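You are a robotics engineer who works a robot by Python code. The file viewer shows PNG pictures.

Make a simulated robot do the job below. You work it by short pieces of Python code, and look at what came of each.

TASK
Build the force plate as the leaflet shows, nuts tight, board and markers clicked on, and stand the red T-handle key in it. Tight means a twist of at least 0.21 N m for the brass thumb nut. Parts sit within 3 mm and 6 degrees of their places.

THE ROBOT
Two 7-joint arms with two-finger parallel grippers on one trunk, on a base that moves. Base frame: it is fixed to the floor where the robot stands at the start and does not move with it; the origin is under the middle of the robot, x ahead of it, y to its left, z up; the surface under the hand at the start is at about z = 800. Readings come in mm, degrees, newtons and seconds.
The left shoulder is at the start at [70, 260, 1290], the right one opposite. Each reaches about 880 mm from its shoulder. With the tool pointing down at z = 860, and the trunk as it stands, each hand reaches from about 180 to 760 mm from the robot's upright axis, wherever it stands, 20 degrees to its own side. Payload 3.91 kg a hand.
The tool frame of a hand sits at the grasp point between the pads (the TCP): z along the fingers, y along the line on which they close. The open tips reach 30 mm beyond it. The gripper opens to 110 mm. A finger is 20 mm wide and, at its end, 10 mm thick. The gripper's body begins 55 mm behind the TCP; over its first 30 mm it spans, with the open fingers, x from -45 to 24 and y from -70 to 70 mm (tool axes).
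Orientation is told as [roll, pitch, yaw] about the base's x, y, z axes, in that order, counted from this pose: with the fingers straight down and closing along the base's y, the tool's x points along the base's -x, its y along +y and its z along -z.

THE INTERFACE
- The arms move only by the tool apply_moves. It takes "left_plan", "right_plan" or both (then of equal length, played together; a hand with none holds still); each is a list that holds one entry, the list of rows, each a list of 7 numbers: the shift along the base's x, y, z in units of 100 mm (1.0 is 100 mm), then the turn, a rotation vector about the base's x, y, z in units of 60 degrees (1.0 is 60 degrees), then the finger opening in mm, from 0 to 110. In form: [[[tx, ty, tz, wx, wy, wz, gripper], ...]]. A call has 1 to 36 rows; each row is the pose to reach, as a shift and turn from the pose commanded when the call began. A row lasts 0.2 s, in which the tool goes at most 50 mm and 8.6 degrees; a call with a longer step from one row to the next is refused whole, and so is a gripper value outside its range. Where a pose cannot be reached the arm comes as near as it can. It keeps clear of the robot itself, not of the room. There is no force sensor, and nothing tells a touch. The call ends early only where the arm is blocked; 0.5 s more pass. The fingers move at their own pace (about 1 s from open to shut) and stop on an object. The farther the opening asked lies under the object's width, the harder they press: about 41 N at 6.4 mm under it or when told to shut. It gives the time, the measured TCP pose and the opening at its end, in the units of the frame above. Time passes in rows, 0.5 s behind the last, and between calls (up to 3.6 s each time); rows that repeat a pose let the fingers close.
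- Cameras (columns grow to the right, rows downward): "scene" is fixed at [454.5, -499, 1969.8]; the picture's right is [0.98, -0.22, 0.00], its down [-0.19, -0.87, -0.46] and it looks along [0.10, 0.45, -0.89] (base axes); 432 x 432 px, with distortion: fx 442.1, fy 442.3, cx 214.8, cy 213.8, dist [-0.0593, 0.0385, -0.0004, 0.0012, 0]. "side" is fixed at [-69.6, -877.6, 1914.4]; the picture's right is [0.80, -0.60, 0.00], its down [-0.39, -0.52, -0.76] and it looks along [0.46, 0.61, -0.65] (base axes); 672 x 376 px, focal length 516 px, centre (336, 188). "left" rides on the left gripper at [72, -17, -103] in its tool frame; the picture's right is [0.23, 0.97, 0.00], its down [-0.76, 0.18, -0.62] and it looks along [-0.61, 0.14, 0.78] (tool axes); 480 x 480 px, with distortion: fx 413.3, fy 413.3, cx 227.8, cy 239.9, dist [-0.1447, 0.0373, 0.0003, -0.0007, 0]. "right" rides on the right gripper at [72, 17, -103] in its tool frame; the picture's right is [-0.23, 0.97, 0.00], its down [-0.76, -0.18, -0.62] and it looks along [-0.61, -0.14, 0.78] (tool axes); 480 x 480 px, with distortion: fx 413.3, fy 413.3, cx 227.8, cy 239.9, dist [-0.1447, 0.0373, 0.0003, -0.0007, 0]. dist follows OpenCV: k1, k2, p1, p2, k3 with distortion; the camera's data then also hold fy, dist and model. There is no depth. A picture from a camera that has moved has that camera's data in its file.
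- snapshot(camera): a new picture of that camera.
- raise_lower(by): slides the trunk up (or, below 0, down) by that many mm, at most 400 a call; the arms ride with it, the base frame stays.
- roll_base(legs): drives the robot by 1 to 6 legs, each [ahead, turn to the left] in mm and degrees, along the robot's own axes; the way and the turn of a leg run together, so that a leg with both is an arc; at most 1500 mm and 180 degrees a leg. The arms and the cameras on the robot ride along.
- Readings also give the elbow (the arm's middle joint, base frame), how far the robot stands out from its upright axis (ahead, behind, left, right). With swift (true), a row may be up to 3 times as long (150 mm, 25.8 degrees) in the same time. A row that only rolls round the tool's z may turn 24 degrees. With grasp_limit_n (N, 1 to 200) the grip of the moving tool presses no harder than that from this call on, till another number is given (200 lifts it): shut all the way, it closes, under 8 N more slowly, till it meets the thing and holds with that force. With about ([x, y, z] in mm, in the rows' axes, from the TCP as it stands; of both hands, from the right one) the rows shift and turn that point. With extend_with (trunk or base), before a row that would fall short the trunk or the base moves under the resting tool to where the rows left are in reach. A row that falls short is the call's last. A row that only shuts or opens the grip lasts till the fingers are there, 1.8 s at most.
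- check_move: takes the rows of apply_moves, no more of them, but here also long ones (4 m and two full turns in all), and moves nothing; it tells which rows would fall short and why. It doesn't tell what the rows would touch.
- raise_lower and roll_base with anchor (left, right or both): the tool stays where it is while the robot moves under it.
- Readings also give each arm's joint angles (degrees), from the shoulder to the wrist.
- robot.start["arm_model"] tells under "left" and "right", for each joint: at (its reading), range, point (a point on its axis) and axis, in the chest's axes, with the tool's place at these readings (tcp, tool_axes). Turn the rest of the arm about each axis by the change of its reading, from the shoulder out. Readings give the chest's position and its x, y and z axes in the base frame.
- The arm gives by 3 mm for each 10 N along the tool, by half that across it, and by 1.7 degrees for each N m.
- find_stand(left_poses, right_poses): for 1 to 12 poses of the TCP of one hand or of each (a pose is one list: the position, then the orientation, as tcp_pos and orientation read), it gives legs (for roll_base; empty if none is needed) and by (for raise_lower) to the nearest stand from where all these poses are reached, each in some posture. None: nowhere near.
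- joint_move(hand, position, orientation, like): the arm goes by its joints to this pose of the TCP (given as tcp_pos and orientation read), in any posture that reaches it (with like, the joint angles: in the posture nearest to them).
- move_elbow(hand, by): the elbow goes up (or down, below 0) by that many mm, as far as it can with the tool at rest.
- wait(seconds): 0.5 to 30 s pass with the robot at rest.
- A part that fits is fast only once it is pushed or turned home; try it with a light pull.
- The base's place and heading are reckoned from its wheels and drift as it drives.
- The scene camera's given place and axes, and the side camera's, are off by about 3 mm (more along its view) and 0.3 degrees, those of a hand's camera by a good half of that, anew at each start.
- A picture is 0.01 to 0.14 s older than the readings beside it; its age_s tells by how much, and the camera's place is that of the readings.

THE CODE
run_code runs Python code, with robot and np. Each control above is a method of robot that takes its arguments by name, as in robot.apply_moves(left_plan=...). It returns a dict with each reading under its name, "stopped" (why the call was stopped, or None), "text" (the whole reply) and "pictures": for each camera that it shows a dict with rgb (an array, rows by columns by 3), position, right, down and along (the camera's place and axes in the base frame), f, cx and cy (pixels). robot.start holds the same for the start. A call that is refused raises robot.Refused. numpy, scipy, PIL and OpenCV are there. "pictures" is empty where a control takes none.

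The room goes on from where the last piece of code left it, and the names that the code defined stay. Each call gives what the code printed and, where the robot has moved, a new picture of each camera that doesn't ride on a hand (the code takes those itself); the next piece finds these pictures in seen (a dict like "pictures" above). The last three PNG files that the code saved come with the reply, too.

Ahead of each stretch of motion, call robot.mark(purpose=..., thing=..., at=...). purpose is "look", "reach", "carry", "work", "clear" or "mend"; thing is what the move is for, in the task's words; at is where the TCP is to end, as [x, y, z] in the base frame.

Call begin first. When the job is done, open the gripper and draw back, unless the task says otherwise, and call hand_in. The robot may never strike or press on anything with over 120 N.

Request:
begin()

```text
The code runs in /workdir/runs/start0.
clock: 0.0
left_tcp_pos: [550.3, 246.8, 1168.7]
left_orientation: [0.0, 0.0, -0.1]
left_opening: 109.8
left_joint angles: [117.6, 29.1, -108.9, 94.0, -83.6, 23.5, 152.2]
left_elbow: [380.9, 421.2, 1442.4]
right_tcp_pos: [370.7, -110.7, 1217.9]
right_orientation: [-0.1, 0.0, 0.1]
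right_opening: 110.0
right_joint angles: [120.2, 19.3, -83.5, 128.8, -83.6, 32.3, -156.9]
right_elbow: [385.4, -359.0, 1478.7]
trunk travel left (down, up): [-800.0, 140.0]
robot x, y, heading: [-0.4, 3.4, -0.0]
stands out: [601.0, 284.0, 496.0, 424.0]
chest position: [-0.3, 0.3, 1289.4]
chest axes: [[1.0, 0.0, -0.0002], [0.0, 1.0, -0.0001], [0.0002, 0.0001, 1.0]]
at 0 s; pictures: scene, side
```

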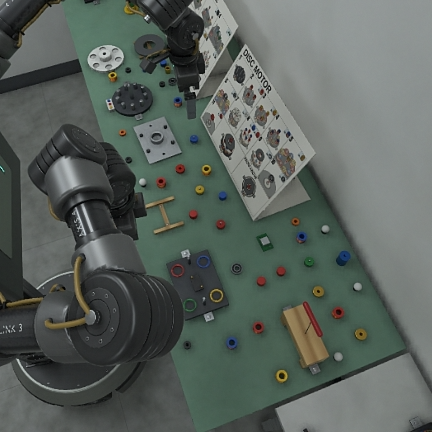

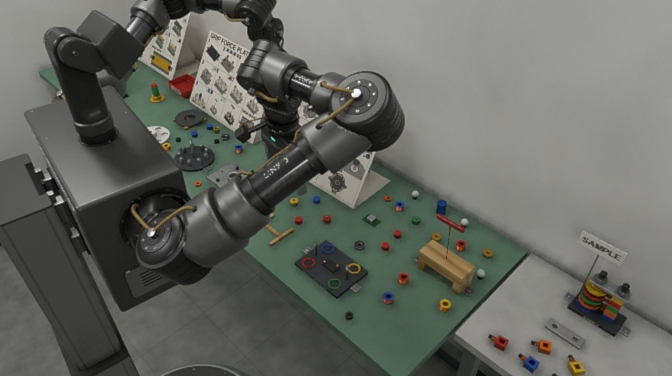

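```python
import cv2, os
from PIL import Image
print(os.getcwd())
print(robot.start.keys())
print(robot.start['text'])
print(robot.start['arm_model'])
P={}
for c in ['scene','side','left','right']:
    r=robot.snapshot(camera=c)
    P[c]=r['pictures'][c]
    print(c,{k:v for k,v in P[c].items() if k!='rgb'})
def save(p,name,s=2,box=None):
    im=p['rgb'] if isinstance(p,dict) else p
    if box is not None:
        im=im[box[1]:box[3],box[0]:box[2]]
    im=cv2.resize(np.ascontiguousarray(im),None,fx=s,fy=s,interpolation=cv2.INTER_CUBIC)
    Image.fromarray(im).save(name)
save(P['left'],'l.png',2); save(P['right'],'r.png',2); save(P['scene'],'sc.png',3)
```

```text
/workdir/runs/start0
dict_keys(['stopped', 'text', 'clock', 'left_tcp_pos', 'left_orientation', 'left_opening', 'left_joint angles', 'left_elbow', 'right_tcp_pos', 'right_orientation', 'right_opening', 'right_joint angles', 'right_elbow', 'trunk travel left (down, up)', 'robot x, y, heading', 'stands out', 'chest position', 'chest axes', 'pictures', 'arm_model'])
clock: 0.0
left_tcp_pos: [550.3, 246.8, 1168.7]
left_orientation: [0.0, 0.0, -0.1]
left_opening: 109.8
left_joint angles: [117.6, 29.1, -108.9, 94.0, -83.6, 23.5, 152.2]
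left_elbow: [380.9, 421.2, 1442.4]
right_tcp_pos: [370.7, -110.7, 1217.9]
right_orientation: [-0.1, 0.0, 0.1]
right_opening: 110.0
right_joint angles: [120.2, 19.3, -83.5, 128.8, -83.6, 32.3, -156.9]
right_elbow: [385.4, -359.0, 1478.7]
trunk travel left (down, up): [-800.0, 140.0]
robot x, y, heading: [-0.4, 3.4, -0.0]
stands out: [601.0, 284.0, 496.0, 424.0]
chest position: [-0.3, 0.3, 1289.4]
chest axes: [[1.0, 0.0, -0.0002], [0.0, 1.0, -0.0001], [0.0002, 0.0001, 1.0]]
{'left': {'at': [117.6, 29.1, -108.88, 93.96, -83.65, 23.5, 152.18], 'range': [[-66.0, 170.0], [-23.0, 147.0], [-147.0, 147.0], [2.0, 144.0], [-84.0, 84.0], [-115.0, 115.0], [-172.0, 172.0]], 'point': [[69.8, 187.7, 0.1], [69.8, 260.1, 0.1], [157.7, 315.3, 46.1], [380.0, 418.5, 151.1], [521.9, 232.5, 139.9], [549.3, 247.0, 68.8], [549.3, 247.0, 13.8]], 'axis': [[0.0, -1.0, -0.0001], [-0.4635, 0.0, 0.8861], [-0.7742, -0.4863, -0.405], [0.2991, 0.2828, -0.9113], [-0.8109, -0.428, -0.399], [-0.4667, 0.8844, -0.0001], [-0.0002, 0.0, 1.0]], 'slides': [False, False, False, False, False, False, False], 'tcp': [549.3, 247.0, -121.2], 'tool_axes': [[-1.0, 0.0, -0.0002], [0.0, 1.0, 0.0], [0.0002, 0.0, -1.0]]}, 'right': {'at': [120.23, 19.26, -83.53, 128.77, -83.65, 32.33, -156.94], 'range': [[-66.0, 170.0], [-23.0, 147.0], [-147.0, 147.0], [2.0, 144.0], [-84.0, 84.0], [-115.0, 115.0], [-172.0, 172.0]], 'point': [[69.8, -187.9, 0.1], [69.8, -260.2, 0.1], [162.3, -297.7, 54.0], [385.4, -356.0, 188.1], [332.0, -128.1, 183.1], [370.1, -111.8, 117.6], [370.1, -111.8, 62.6]], 'axis': [[0.0, -1.0, -0.0001], [0.5036, 0.0, -0.8639], [0.8156, -0.33, 0.4754], [-0.5325, -0.1065, 0.8397], [0.7777, 0.3301, 0.5351], [-0.391, 0.9204, 0.0005], [0.0001, 0.0006, -1.0]], 'slides': [False, False, False, False, False, False, False], 'tcp':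 [370.2, -111.7, -72.4], 'tool_axes': [[-1.0, 0.0007, -0.0001], [0.0007, 1.0, 0.0006], [0.0001, 0.0006, -1.0]]}}
scene {'position': array([ 454.5, -499. , 1969.8]), 'right': array([ 0.9758, -0.2187,  0.    ]), 'down': array([-0.1943, -0.8669, -0.459 ]), 'along': array([ 0.1004,  0.4478, -0.8885]), 'f': 442.1, 'cx': 214.8, 'cy': 213.8, 'fy': 442.3, 'dist': array([-0.0593,  0.0385, -0.0004,  0.0012,  0.    ]), 'model': 'radial', 'age_s': 0.087}
side {'position': array([ -69.6, -877.6, 1914.4]), 'right': array([ 0.7993, -0.6009,  0.    ]), 'down': array([-0.3917, -0.5211, -0.7583]), 'along': array([ 0.4556,  0.6061, -0.6519]), 'f': 516.5, 'cx': 336.0, 'cy': 188.0, 'age_s': 0.113}
left {'position': array([ 477.1,  230.4, 1271.7]), 'right': array([-0.227 ,  0.9738, -0.0016]), 'down': array([0.762 , 0.1787, 0.6224]), 'along': array([ 0.6065,  0.1401, -0.7827]), 'f': 413.3, 'cx': 227.8, 'cy': 239.9, 'fy': 413.3, 'dist': array([-0.1447,  0.0373,  0.0003, -0.0007,  0.    ]), 'model': 'radial', 'age_s': 0.034}
right {'position': array([ 298. ,  -94.4, 1321.6]), 'right': array([0.2278, 0.9737, 0.002 ]), 'down': array([ 0.7612, -0.1793,  0.6232]), 'along': array([ 0.6072, -0.1405, -0.7821]), 'f': 413.3, 'cx': 227.8, 'cy': 239.9, 'fy': 413.3, 'dist': array([-0.1447,  0.0373,  0.0003, -0.0007,  0.    ]), 'model': 'radial', 'age_s': 0.027}
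at 0 s; pictures: l.png, r.png, sc.png
```

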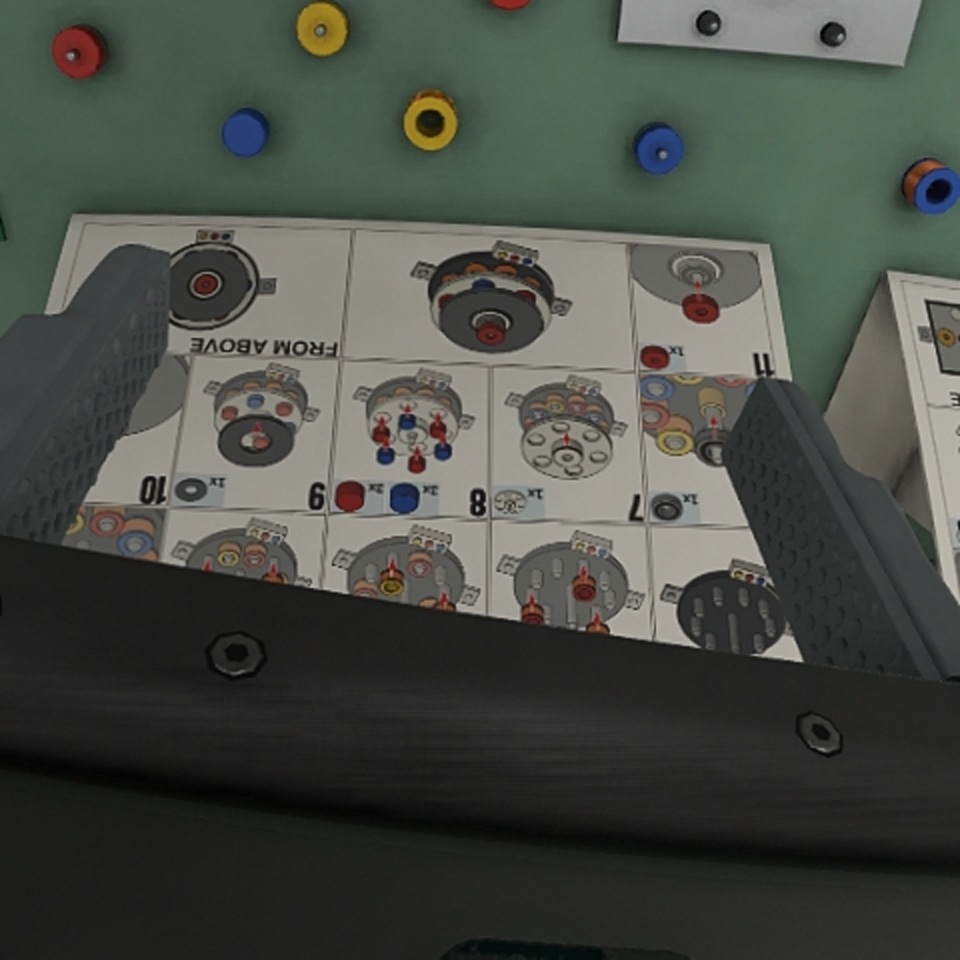

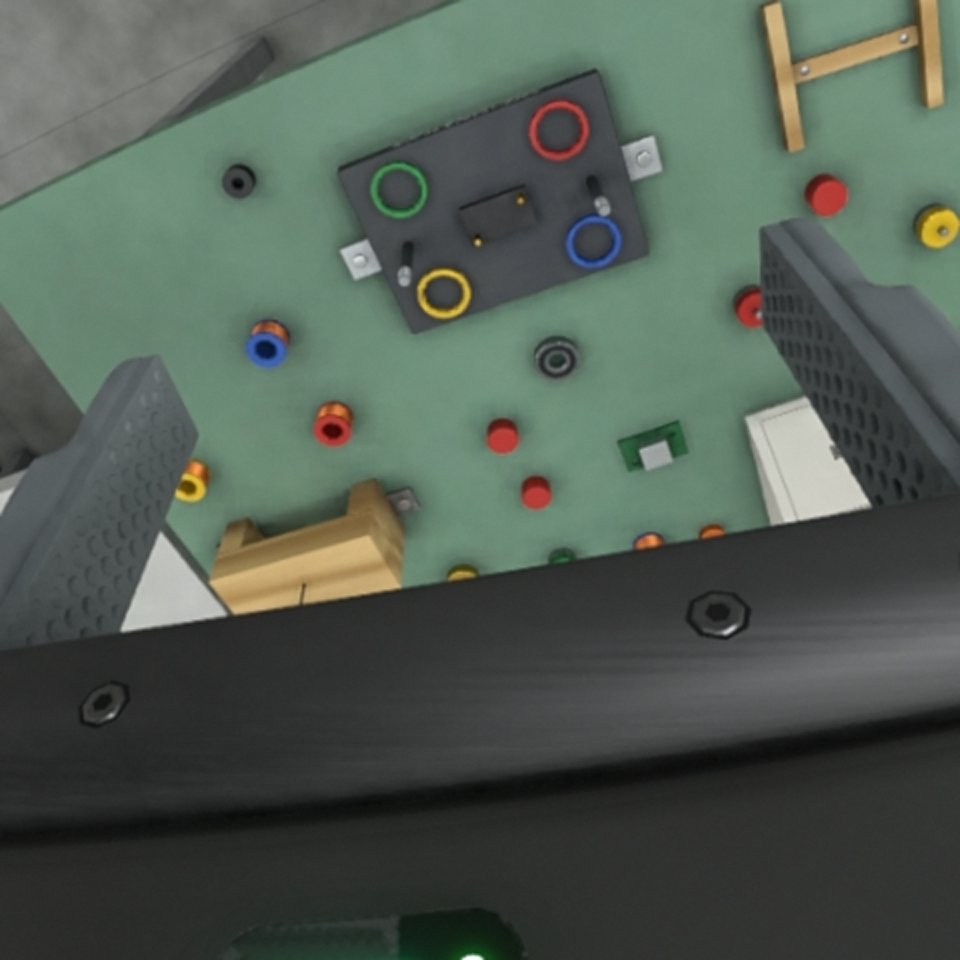

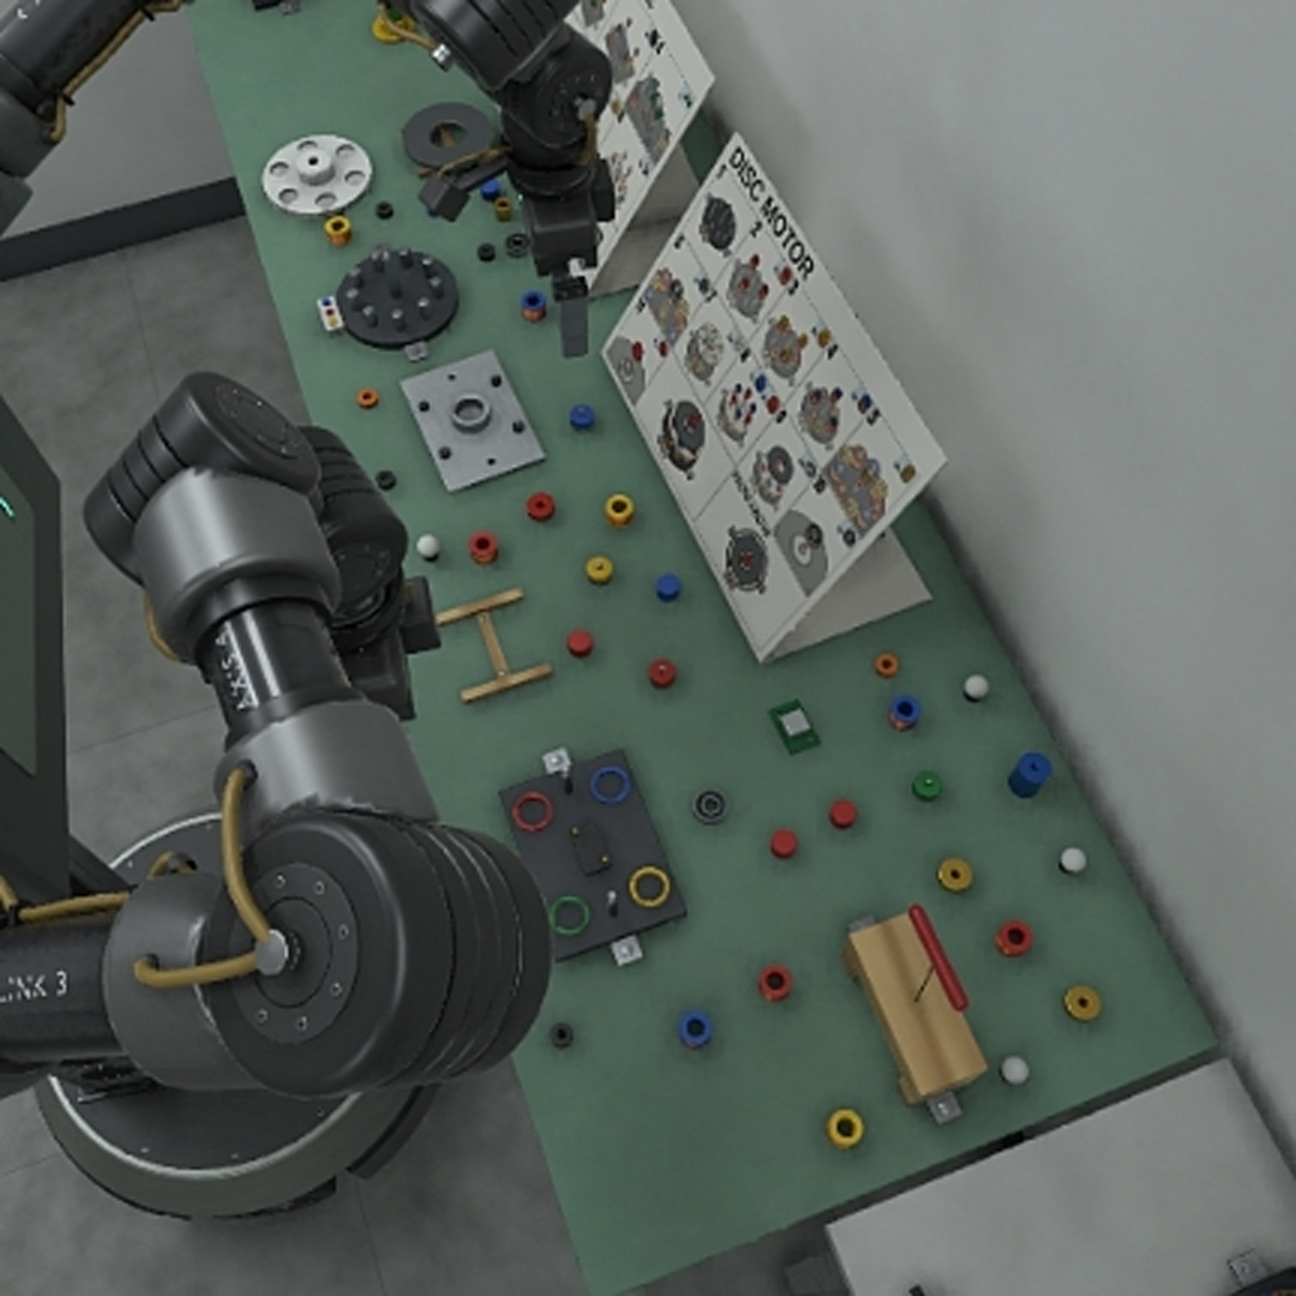

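```python
save(P['side'],'s1.png',6,(130,0,300,180)); save(P['side'],'s2.png',4,(250,140,530,376)); save(P['side'],'s3.png',5,(460,210,672,376))
```

```text
at 0 s; pictures: s1.png, s2.png, s3.png
```

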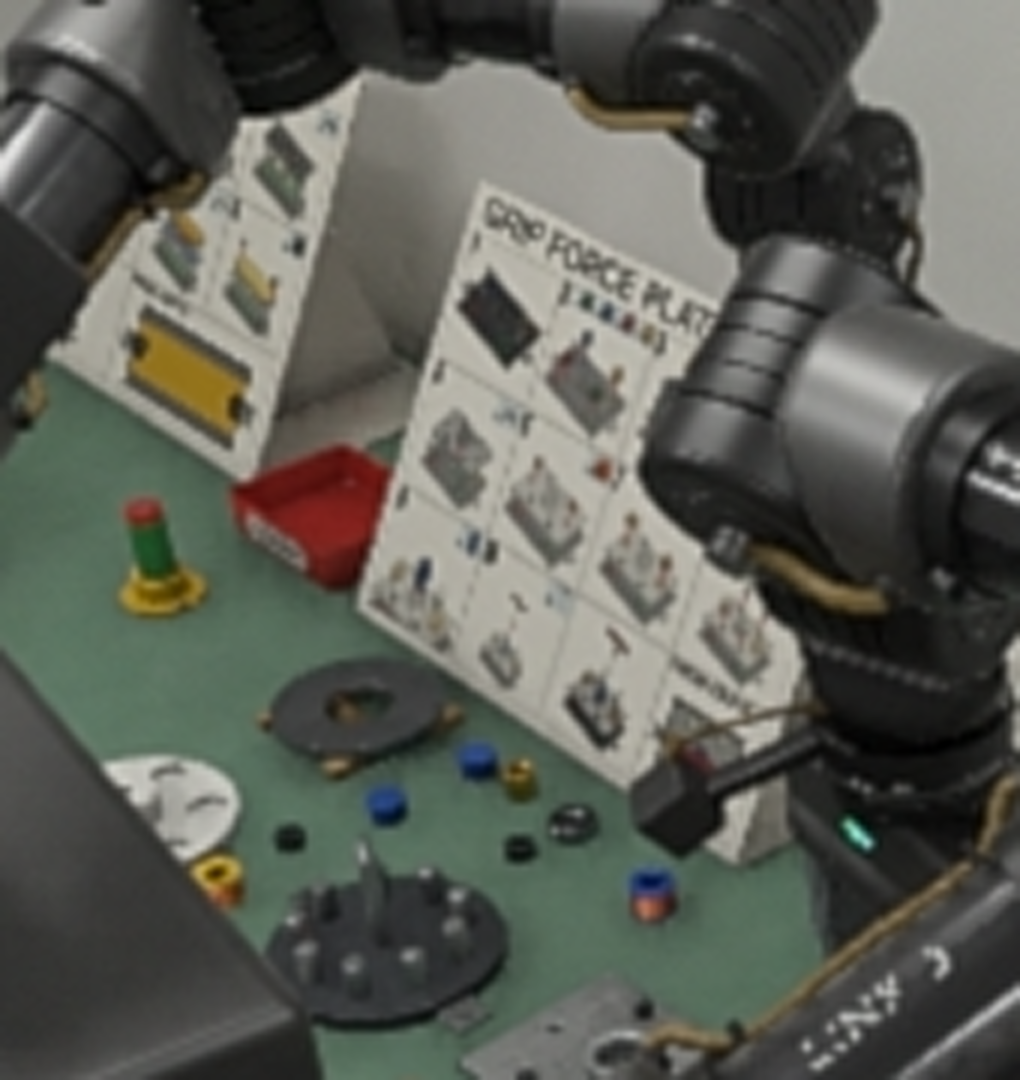

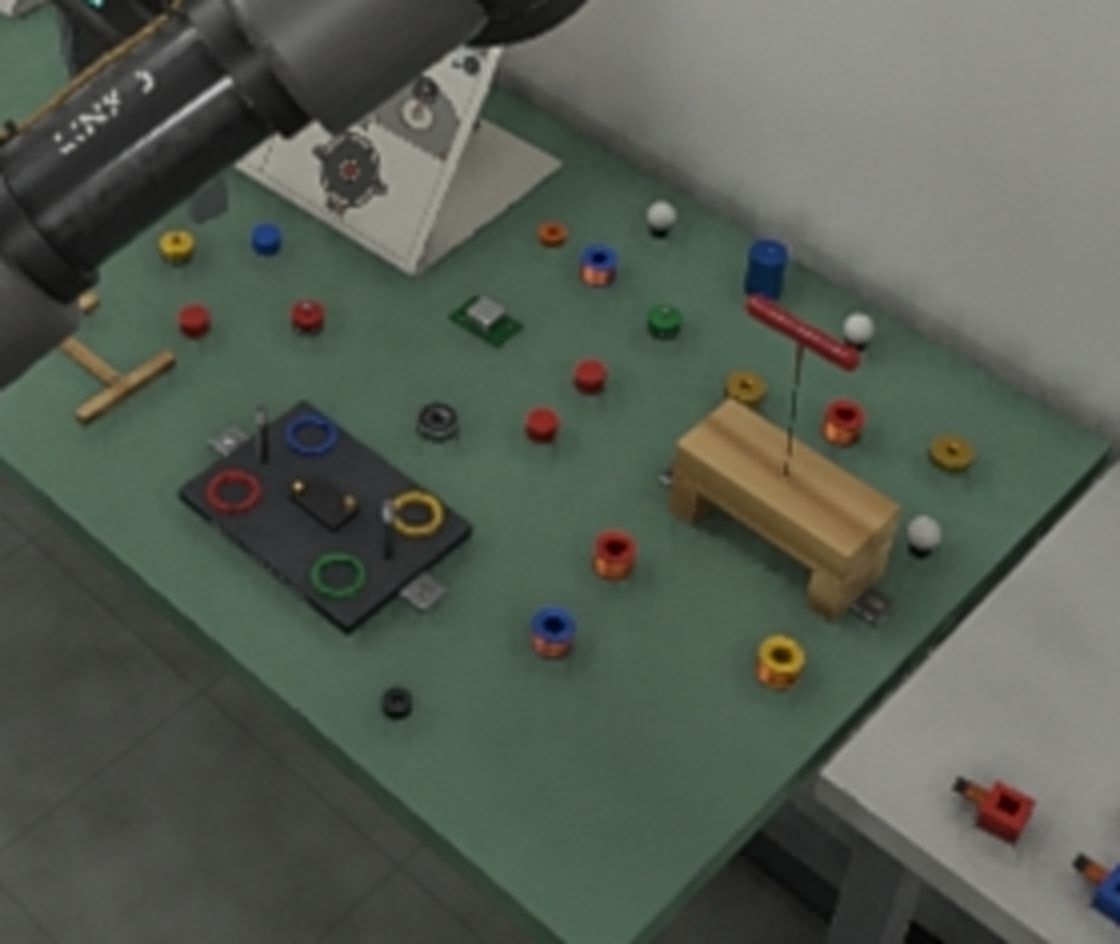

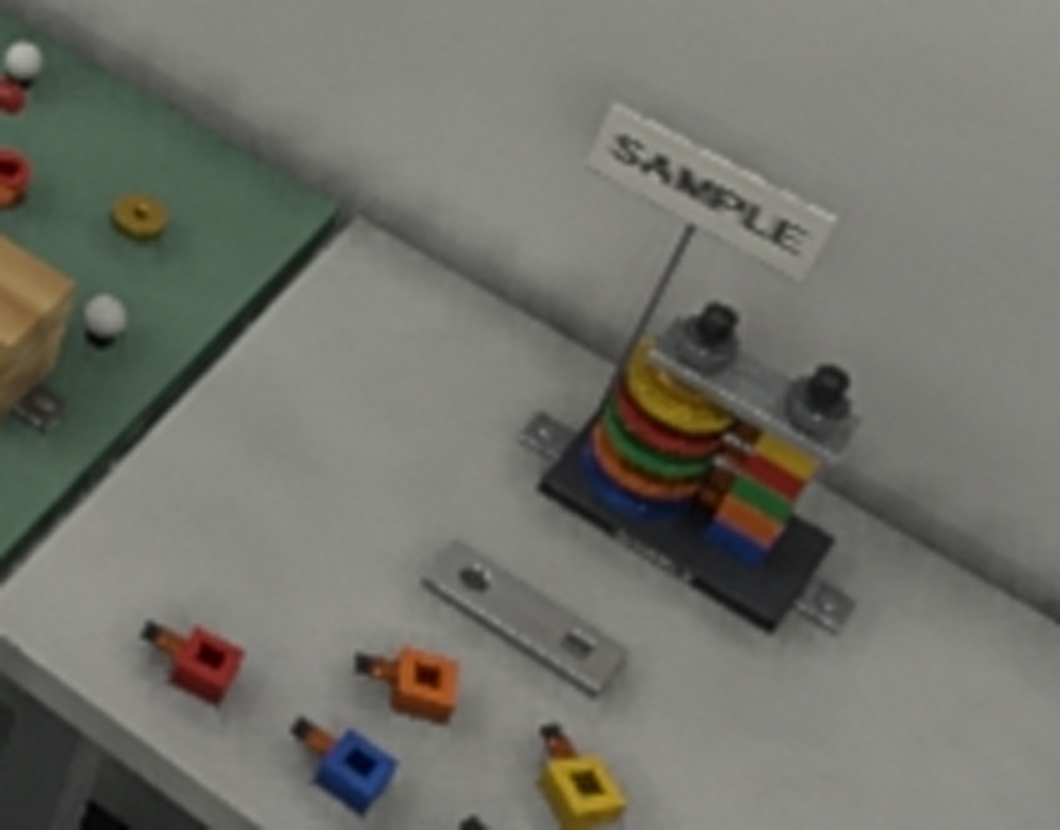

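```python
from scipy.spatial.transform import Rotation as Rot
np.set_printoptions(precision=1,suppress=True,linewidth=150)
def KD(p):
    K=np.array([[p['f'],0,p['cx']],[0,p.get('fy',p['f']),p['cy']],[0,0,1.]])
    D=np.array(p.get('dist',np.zeros(5)),float)
    return K,D
def CR(p):
    M=np.array([p['right'],p['down'],p['along']],float).T
    U,S,Vt=np.linalg.svd(M); return U@Vt
def ray(p,uv):
    K,D=KD(p)
    x=cv2.undistortPointsIter(np.array(uv,float).reshape(-1,1,2),K,D,None,None,(cv2.TERM_CRITERIA_COUNT|cv2.TERM_CRITERIA_EPS,50,1e-9)).reshape(-1,2)
    d=np.c_[x,np.ones(len(x))]@CR(p).T
    d/=np.linalg.norm(d,axis=1)[:,None]
    return d if np.ndim(uv)>1 else d[0]
def onz(p,uv,z):
    d=ray(p,uv); o=np.array(p['position'],float)
    if d.ndim==1: return o+d*(z-o[2])/d[2]
    return o+d*((z-o[2])/d[:,2])[:,None]
def proj(p,X):
    K,D=KD(p); X=np.array(X,float)
    Xc=(X.reshape(-1,3)-p['position'])@CR(p)
    uv,_=cv2.projectPoints(Xc,np.zeros(3),np.zeros(3),K,D)
    uv=uv.reshape(-1,2)
    return uv if X.ndim>1 else uv[0]
def tri(obs):
    A=np.zeros((3,3));b=np.zeros(3)
    for p,uv in obs:
        d=ray(p,uv);M=np.eye(3)-np.outer(d,d);A+=M;b+=M@p['position']
    X=np.linalg.solve(A,b)
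    return X,[np.round(proj(p,X)-np.array(uv),1) for p,uv in obs]
P0=dict(P)
def S3(u,v): return ((u+.5)/3-.5,(v+.5)/3-.5)
def Z(u,v,s,x0=0,y0=0): return ((u+.5)/s-.5+x0,(v+.5)/s-.5+y0)
# ring centres
for n,a,b,c in [('red',(532,811),(233,492),(559,130)),('blue',(609,785),(311,435),(593,241)),('yel',(649,886),(417,513),(444,293)),('green',(569,915),(337,574),(398,190))]:
    print(n,tri([(P['scene'],S3(*a)),(P['side'],Z(*b,4,250,140)),(P['right'],Z(*c,2))]))
print('leaflet FP bottom left',onz(P['side'],Z(360,610,6,130,0),800),'bottom right',onz(P['side'],Z(738,865,6,130,0),800), onz(P['left'],Z(888,271,2),800))
print('motor leaflet',onz(P['scene'],S3(603,352),800),onz(P['scene'],S3(762,661),800), onz(P['left'],Z(770,244,2),800),onz(P['left'],Z(72,214,2),800))
print('motor top right',tri([(P['scene'],S3(946,460)),(P['side'],Z(500,45,4,250,140))]))
print('table',[onz(P['scene'],S3(*a),800) for a in [(595,1295),(1217,1045),(185,0)]])
```

```text
red (array([444.4, -64. , 814.4]), [array([-0.2, -0.1]), array([0.2, 0. ]), array([ 0.1, -0.1])])
blue (array([519. , -54.4, 815.6]), [array([-0.2, -0.2]), array([0.2, 0.1]), array([-0.1,  0. ])])
yel (array([ 534.1, -156.9,  815.2]), [array([-0.1, -0.2]), array([0. , 0.2]), array([-0. ,  0.4])])
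green (array([ 458.3, -167.6,  816.5]), [array([-0.4, -0.2]), array([0.4, 0.1]), array([0.2, 0.2])])
leaflet FP bottom left [556.8 957.9 800. ] bottom right [614.1 542.2 800. ] [615.4 542.5 800. ]
motor leaflet [620.4 459.  800. ] [694.3  45.4 800. ] [619.3 459.6 800. ] [695.6  43.  800. ]
motor top right (array([949.7, 240.5, 795.5]), [array([-0.7, -0.6]), array([0.8, 0.3])])
table [array([ 418.6, -473.6,  800. ]), array([ 984.4, -401.5,  800. ]), array([ 191.4, 1182.1,  800. ])]
at 0 s; pictures: none, as the robot has not moved
```

```python
from scipy.optimize import least_squares
def leaf(bl,br,obs):
    bl=np.array(bl);br=np.array(br);u=(br-bl)/np.linalg.norm(br-bl);n=np.array([-u[1],u[0],0])
    def f(x):
        v=n*x[0]+np.array([0,0,x[1]])
        return np.concatenate([proj(p,(bl if k==0 else br)+v)-np.array(uv) for p,k,uv in obs])
    s=least_squares(f,[100,250]);return s.x,s.fun,n
print(leaf([620.4,459,800],[695,44,800],[(P['scene'],0,S3(735,132)),(P['scene'],1,S3(946,460))]))
print(leaf([556.8,957.9,800],[614.6,542.3,800],[(P['side'],0,Z(482,183,6,130,0)),(P['scene'],1,S3(714,78))]))
R0=np.diag([-1.,1,-1])
def RM(rpy): return Rot.from_euler('xyz',rpy,degrees=True).as_matrix()@R0
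def RPY(R): return Rot.from_matrix(R@R0).as_euler('xyz',degrees=True)
st=robot.start
CAMT={}
for h in ['left','right']:
    R=RM(st[h+'_orientation']);t=np.array(st[h+'_tcp_pos'])
    CAMT[h]=(R.T@(P[h]['position']-t),R.T@CR(P[h]))
    print(h,CAMT[h][0],np.round(CAMT[h][1],3).tolist())
def vcam(h,pos,rpy):
    R=RM(rpy) if np.ndim(rpy)==1 else rpy
    p=dict(P0[h]);p['position']=np.array(pos)+R@CAMT[h][0];M=R@CAMT[h][1]
    p['right'],p['down'],p['along']=M.T
    return p
```

```text
(array([145.8, 261.7]), array([-0. , -0.2,  0.1,  0.3]), array([1. , 0.2, 0. ]))
(array([149.2, 260.8]), array([ 0. , -0.3, -0. ,  0.3]), array([1. , 0.1, 0. ]))
left [  73.2  -16.5 -103. ] [[0.229, -0.762, -0.606], [0.973, 0.18, 0.141], [0.002, -0.622, 0.783]]
right [  72.7   16.2 -103.7] [[-0.229, -0.761, -0.607], [0.973, -0.182, -0.14], [-0.004, -0.623, 0.782]]
at 0 s; pictures: none, as the robot has not moved
```

```python
from scipy.spatial.transform import Slerp
CMD={h:[np.array(st[h+'_tcp_pos'],float),RM(st[h+'_orientation']),110.] for h in ['left','right']}
LAST=dict(st)
def asR(r): return RM(r) if np.ndim(r)==1 else np.array(r)
def path(h,wps,v=42.,w=7.5,start=None):
    """wps: list of (pos,rot,grip[,v]) ; None keeps the last. returns list of (pos,R,grip)"""
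    p,R,g=start if start is not None else CMD[h]
    out=[]
    for wp in wps:
        p1=p if wp[0] is None else np.array(wp[0],float); R1=R if wp[1] is None else asR(wp[1]); g1=g if wp[2] is None else wp[2]
        vv=wp[3] if len(wp)>3 else v
        rv=Rot.from_matrix(R1@R.T).as_rotvec()
        n=max(1,int(np.ceil(max(np.linalg.norm(p1-p)/vv,np.degrees(np.linalg.norm(rv))/w)-1e-6)))
        for i in range(1,n+1):
            t=i/n; out.append((p+(p1-p)*t,Rot.from_rotvec(rv*t).as_matrix()@R,g+(g1-g)*t))
        p,R,g=p1,R1,g1
    return out
def rows(h,pts):
    p,R,g=CMD[h]
    return [list(map(float,np.r_[(q-p)/100,np.degrees(Rot.from_matrix(Q@R.T).as_rotvec())/60,np.clip(gg,0,110)])) for q,Q,gg in pts]
def show(r,hs=('left','right')):
    for h in hs:
        print(h,'pos',r[h+'_tcp_pos'],'ori',r[h+'_orientation'],'open',r[h+'_opening'],'err',np.array(r[h+'_tcp_pos'])-CMD[h][0],'q',r[h+'_joint angles'])
    print('t',r['clock'],'stopped',r['stopped'],'chest',r['chest position'])
def play(h,pts,quiet=False,**kw):
    global LAST
    for i in range(0,len(pts),36):
        c=pts[i:i+36]
        r=robot.apply_moves(**{h+'_plan':[rows(h,c)]},**kw); LAST=r
        if r['stopped']:
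            print('STOPPED',r['text']); CMD[h]=[np.array(r[h+'_tcp_pos'],float),RM(r[h+'_orientation']),c[-1][2]]; return r
        CMD[h]=[c[-1][0].copy(),c[-1][1].copy(),c[-1][2]]
    if not quiet: show(r,(h,))
    return r
def go(h,wps,v=42.,w=7.5,**kw): return play(h,path(h,wps,v,w),**kw)
def chk(h,wps):
    pts=path(h,wps,v=100,w=20)
    r=robot.check_move(**{h+'_plan':[rows(h,pts)]}); print(r['text']); return r
def snap(c):
    r=robot.snapshot(camera=c); p=r['pictures'][c]
    if c in('left','right'):
        p['tcp']=np.array(LAST[c+'_tcp_pos']);p['R']=RM(LAST[c+'_orientation'])
    return p
LBL=np.array([556.8,957.9,800]);LU=np.array([614.6-556.8,542.3-957.9,0]);LU/=np.linalg.norm(LU)
LV=np.array([-LU[1],LU[0],0])*149.2+np.array([0,0,260.8]);LV/=np.linalg.norm(LV);LN=np.cross(LU,LV)
print(LN)
def viewpose(h,target,dirn,dist,right,uv=(225,150)):
    # camera so that pixel uv looks along dirn at target
    p=P0[h];dc=CR(p).T@ray(p,uv)
    rc=np.array([1.,0,0]);rc-=dc*(dc@rc);rc/=np.linalg.norm(rc)
    dirn=np.array(dirn,float);dirn/=np.linalg.norm(dirn)
    right=np.array(right,float);right-=dirn*(dirn@right);right/=np.linalg.norm(right)
    M=np.array([right,np.cross(dirn,right),dirn]).T@np.array([rc,np.cross(dc,rc),dc])
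    R=M@CAMT[h][1].T
    return np.array(target)-dirn*dist-R@CAMT[h][0],R
VA=viewpose('left',LBL+LU*312+LV*135,-LN,345,-LU);VB=viewpose('left',LBL+LU*108+LV*135,-LN,345,-LU)
for V in(VA,VB):
    print(V[0],RPY(V[1]))
    print(proj(vcam('left',*V),[LBL+LU*a+LV*b for a in(0,210,420) for b in (0,270)]))
chk('left',[(VA[0],VA[1],None),(VB[0],VB[1],None)])
```

```text
[-0.9 -0.1  0.5]
[ 488.2  633.7 1045.2] [  9.1 -33.   -7.7]
[[585.3   1.8]
 [545.2 299.1]
 [351.9 -16.5]
 [338.6 304.3]
 [ 89.9 -16.8]
 [104.9 304.7]]
[ 460.1  835.8 1045.2] [  9.1 -33.   -7.7]
[[ 359.2  -16.1]
 [ 345.1  304.2]
 [  97.2  -17.2]
 [ 111.5  304.8]
 [-140.9   -0.4]
 [ -97.9  300.6]]
every row is in reach
at 0 s; pictures: scene, side
```

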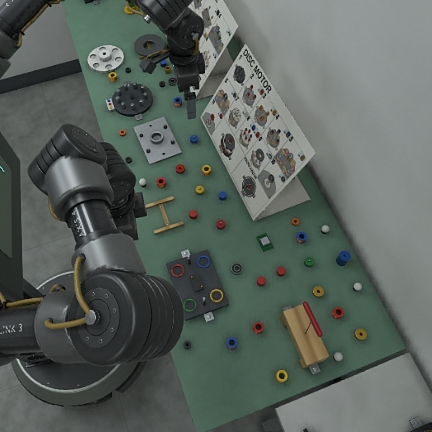

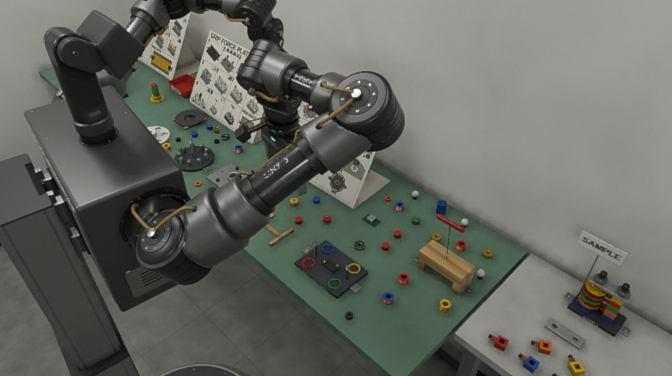

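```python
VA=viewpose('left',LBL+LU*308+LV*130,-LN,355,-LU);VB=viewpose('left',LBL+LU*108+LV*130,-LN,355,-LU)
robot.mark(purpose='look',thing='leaflet',at=VA[0].tolist())
go('left',[(VA[0],VA[1],None)],v=45)
LA=snap('left')
def rect(p,u0,u1,v0,v1,s=4):
    uu,vv=np.meshgrid(np.arange(u0,u1,1/s),np.arange(v1,v0,-1/s))
    X=LBL+uu[...,None]*LU+vv[...,None]*LV
    m=proj(p,X.reshape(-1,3)).reshape(uu.shape+(2,)).astype(np.float32)
    return cv2.remap(p['rgb'],m[...,0],m[...,1],cv2.INTER_LANCZOS4)
save(LA['rgb'][::-1,::-1],'la.png',2)
Image.fromarray(rect(LA,195,425,-5,280,5)).save('la_r.png')
```

```text
left pos [476.8, 637.6, 1046.7] ori [9.0, -32.9, -7.6] open 109.8 err [0.2 1.5 0.8] q [117.2, 90.7, -121.0, 100.3, -53.6, -10.9, 91.2]
t 2.7 stopped None chest [-0.0, -0.2, 1288.9]
at 3 s; pictures: scene, side, la.png, la_r.png
```

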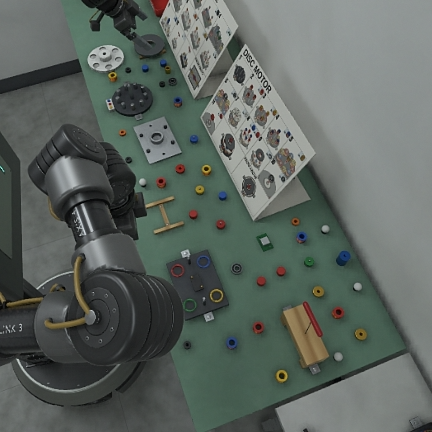

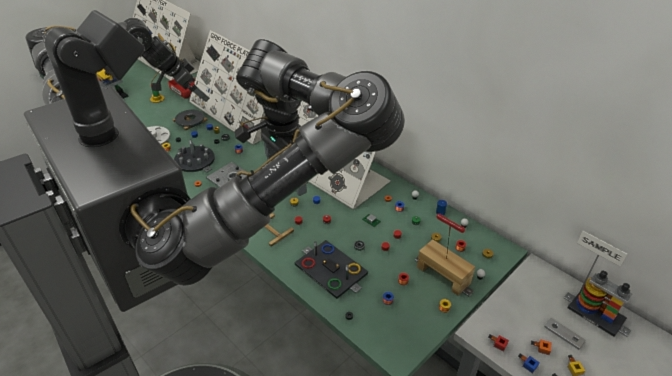

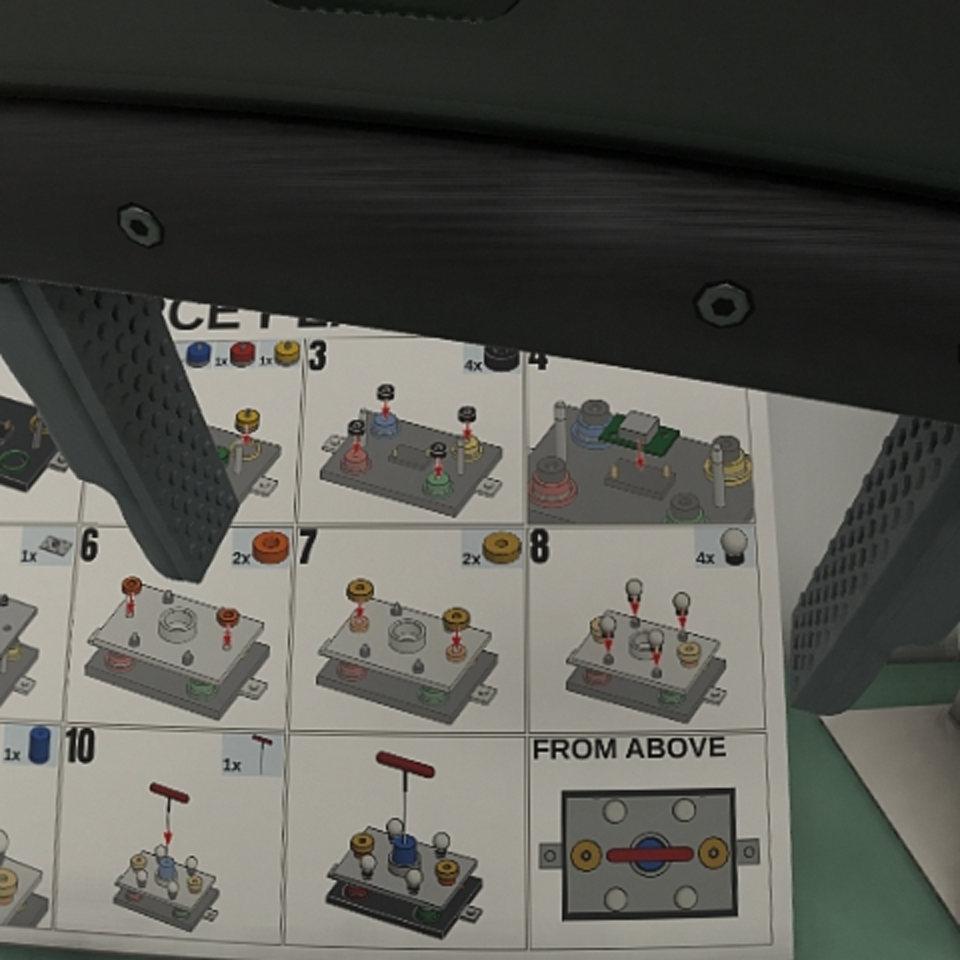

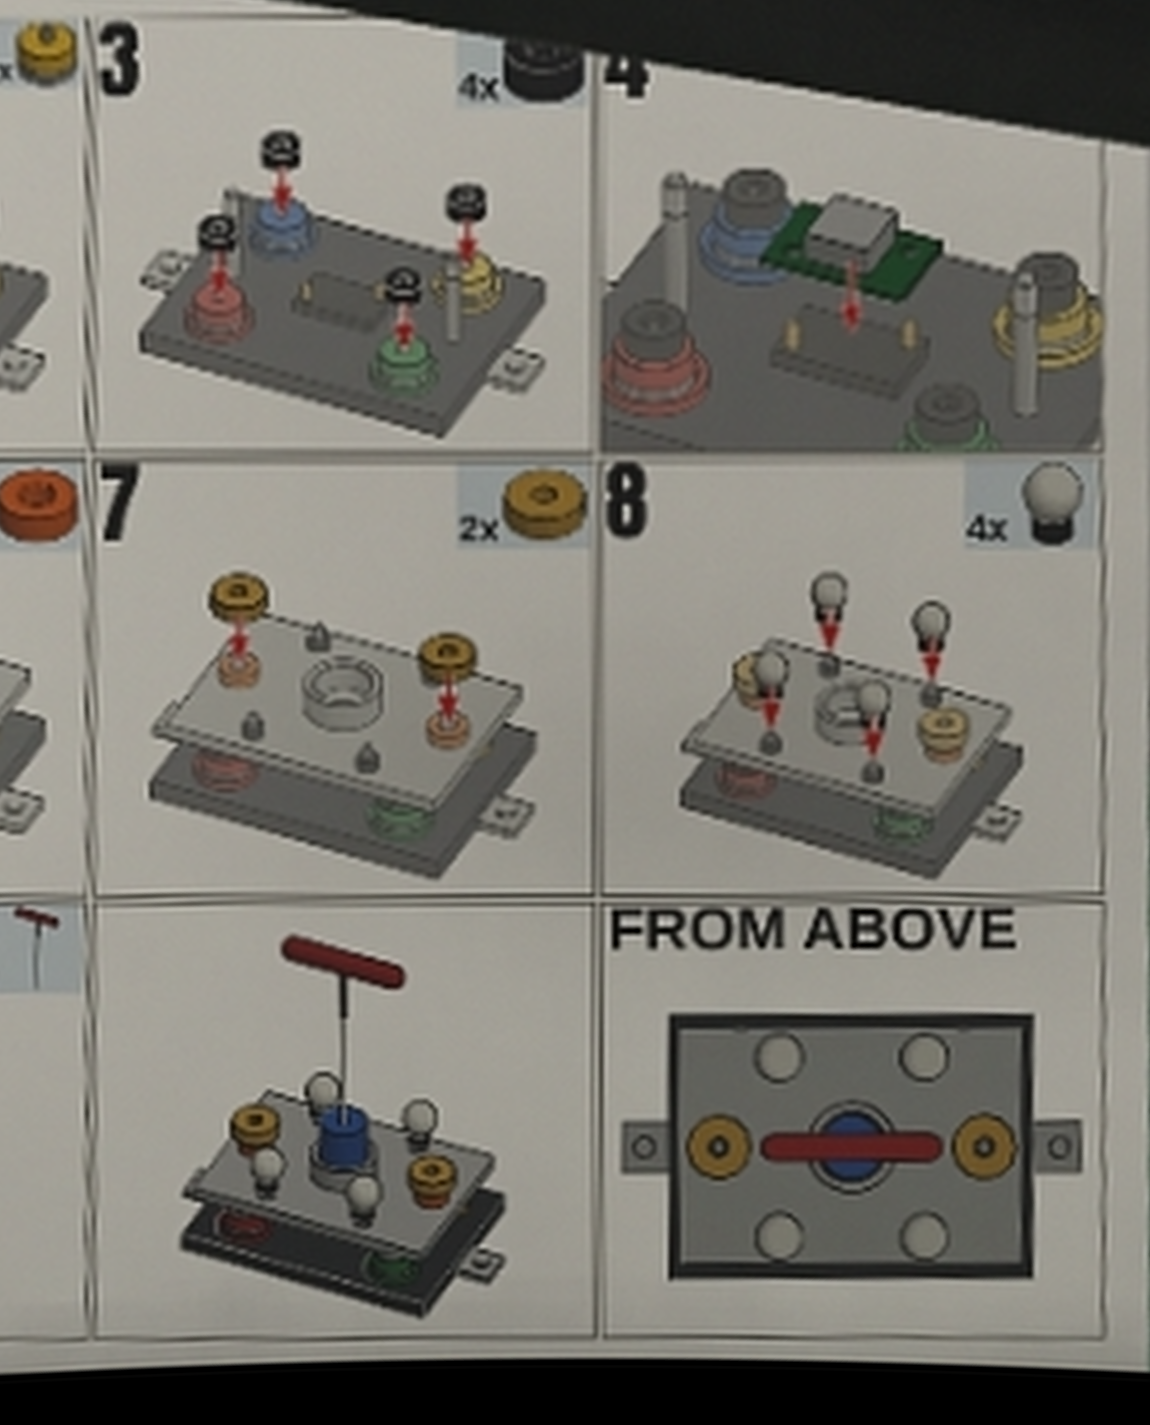

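```python
VB=viewpose('left',LBL+LU*108+LV*136,-LN,335,-LU)
robot.mark(purpose='look',thing='leaflet',at=VB[0].tolist())
go('left',[(VB[0],VB[1],None)],v=45)
LB=snap('left')
save(LB['rgb'][::-1,::-1],'lb.png',2)
Image.fromarray(rect(LB,-5,225,-5,280,5)).save('lb_r.png')
```

```text
left pos [467.4, 839.8, 1041.3] ori [8.9, -32.9, -7.5] open 109.8 err [-1.8  2.8  0.2] q [103.7, 79.3, -121.3, 45.2, -44.7, 25.6, 63.8]
t 4.4 stopped None chest [-0.7, -0.8, 1290.3]
at 4 s; pictures: scene, side, lb.png, lb_r.png
```

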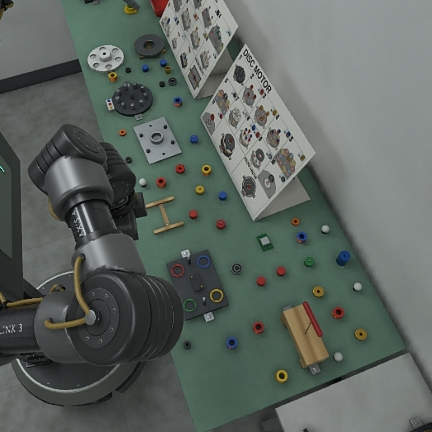

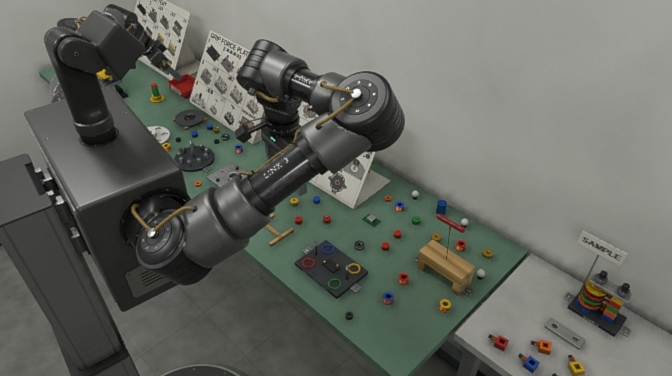

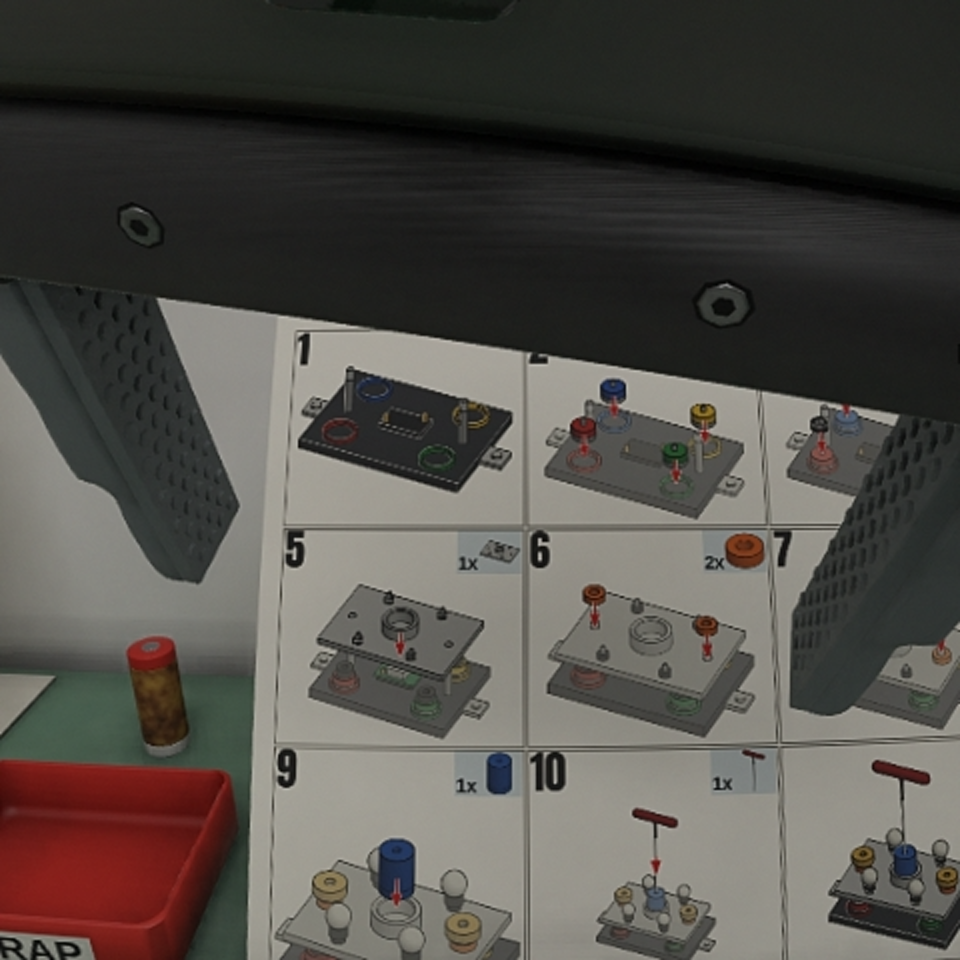

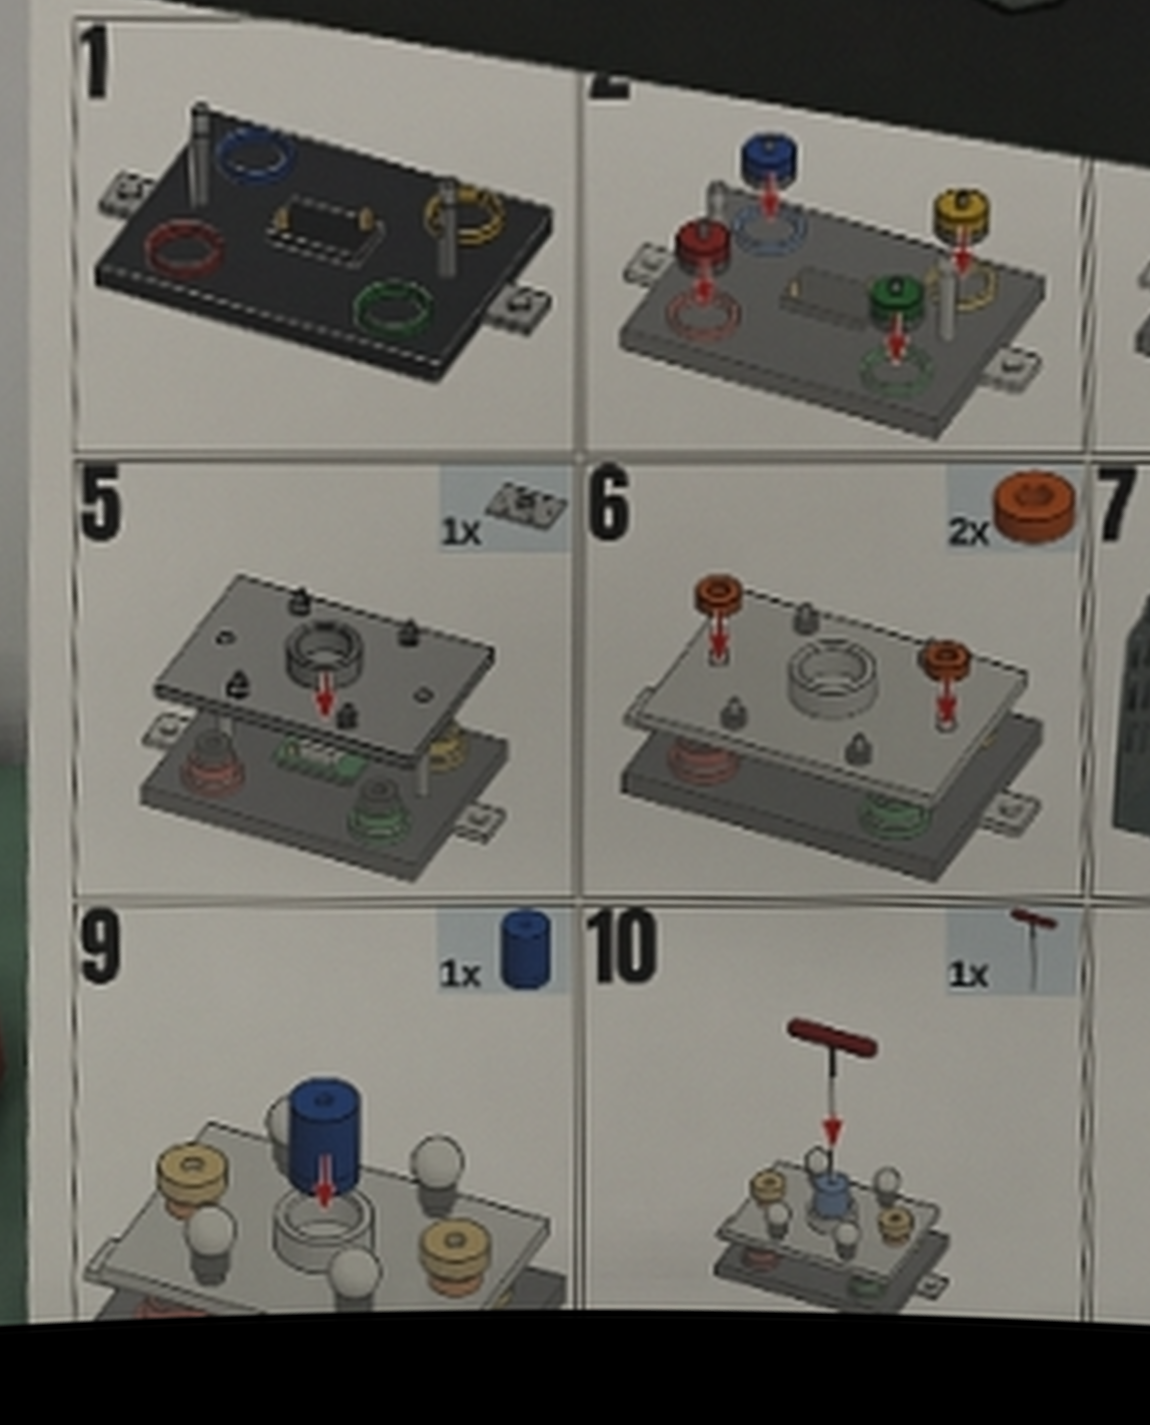

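```python
SC=seen['scene'];SD=seen['side']
def s2(u,v): return Z(u,v,4,250,140)
def s1(u,v): return Z(u,v,6,130,0)
parts={'cell_b':[(581,416),None],'cell_y':[(599,569),s2(177,245)],'cell_r':[(662,673),s2(307,316)],'cell_g':[(927,785),s2(664,320)],
'bump1':[(385,209),s1(289,837)],'bump2':[(486,252),s1(520,848)],'bump3':[(386,480),None],'bump4':[(561,1034),s2(397,702)],
'board':[(794,722),s2(486,312)],'plate':[(471,408),None],'or1':[(367,398),None],'or2':[(886,664),s2(552,233)],
'nut1':[(954,874),s2(745,386)],'nut2':[(1082,1002),s2(952,453)],'mk1':[(428,546),None],'mk2':[(976,686),s2(660,216)],'mk3':[(1072,859),s2(858,327)],'mk4':[(1014,1070),s2(924,532)],
'socket':[(1035,767),s2(768,249)],'keyL':[(916,912),s2(755,302)],'keyR':[(960,1003),s2(852,361)],'keyfoot':[(917,1000),s2(786,474)],
'studL':[(566,770),s2(262,412)],'studR':[(613,895),s2(388,506)],'pin1':[(574,832),s2(297,486)],'pin2':[(604,859),s2(349,502)]}
EST={}
for n,(a,b) in parts.items():
    if b is None: X=onz(SC,S3(*a),810);e=''
    else: X,e=tri([(SC,S3(*a)),(SD,b)])
    EST[n]=X;print(n,X,e)
save(SC,'a.png',7,(85,50,235,210));save(SC,'b.png',6,(225,200,400,390));save(SD,'c.png',7,(160,100,300,250))
```

```text
cell_b [577.8 369.7 810. ] 
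cell_y [557.4 178.4 810.1] [array([-0.2, -0.2]), array([0.3, 0.1])]
cell_r [593.3  51.2 808.9] [array([-0.4, -0.3]), array([0.4, 0.2])]
cell_g [ 808.8 -117.1  809.8] [array([-0.4, -0.3]), array([0.5, 0.1])]
bump1 [407.9 737.2 797.5] [array([-0.2, -0.3]), array([0.3, 0.2])]
bump2 [516.  638.3 799.5] [array([-0.1, -0.2]), array([0.2, 0.1])]
bump3 [360.7 333.4 810. ] 
bump4 [ 431.7 -266.3  806.3] [array([-0.1, -0.1]), array([0.2, 0.1])]
board [704.8 -28.3 810.3] [array([-0.2, -0.2]), array([0.2, 0.1])]
plate [463.2 406.7 810. ] 
or1 [354.1 445.6 810. ] 
or2 [811.1  14.8 803.7] [array([-0.3, -0.3]), array([0.4, 0.1])]
nut1 [ 805.  -206.1  813.7] [array([-0.3, -0.3]), array([0.4, 0.1])]
nut2 [ 878.1 -340.3  810.7] [array([-0.4, -0.3]), array([0.4, 0.1])]
mk1 [392.4 242.8 810. ] 
mk2 [885.2 -31.8 815.4] [array([-0.5, -0.4]), array([0.5, 0.1])]
mk3 [ 911.4 -218.5  821.5] [array([-0.4, -0.3]), array([0.5, 0.1])]
mk4 [ 797.4 -382.4  821.8] [array([-0.4, -0.3]), array([0.5, 0.1])]
socket [ 899.6 -133.2  845.2] [array([-0.7, -0.5]), array([0.8, 0.2])]
keyL [ 708.9 -276.4 1008. ] [array([-0.5, -0.4]), array([0.5, 0.1])]
keyR [ 720.2 -347.8 1005.9] [array([-0.3, -0.2]), array([0.3, 0.1])]
keyfoot [ 723.3 -315.8  870.8] [array([-0.5, -0.4]), array([0.6, 0.1])]
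studL [481.7 -48.4 858.2] [array([-0.2, -0.2]), array([0.3, 0.1])]
studR [ 498.5 -170.9  860.6] [array([-0.4, -0.3]), array([0.4, 0.2])]
pin1 [477.6 -95.7 826.3] [array([-0.4, -0.3]), array([0.4, 0.2])]
pin2 [ 499.4 -125.8  822.5] [array([-0.2, -0.2]), array([0.2, 0.1])]
at 4 s; pictures: a.png, b.png, c.png
```

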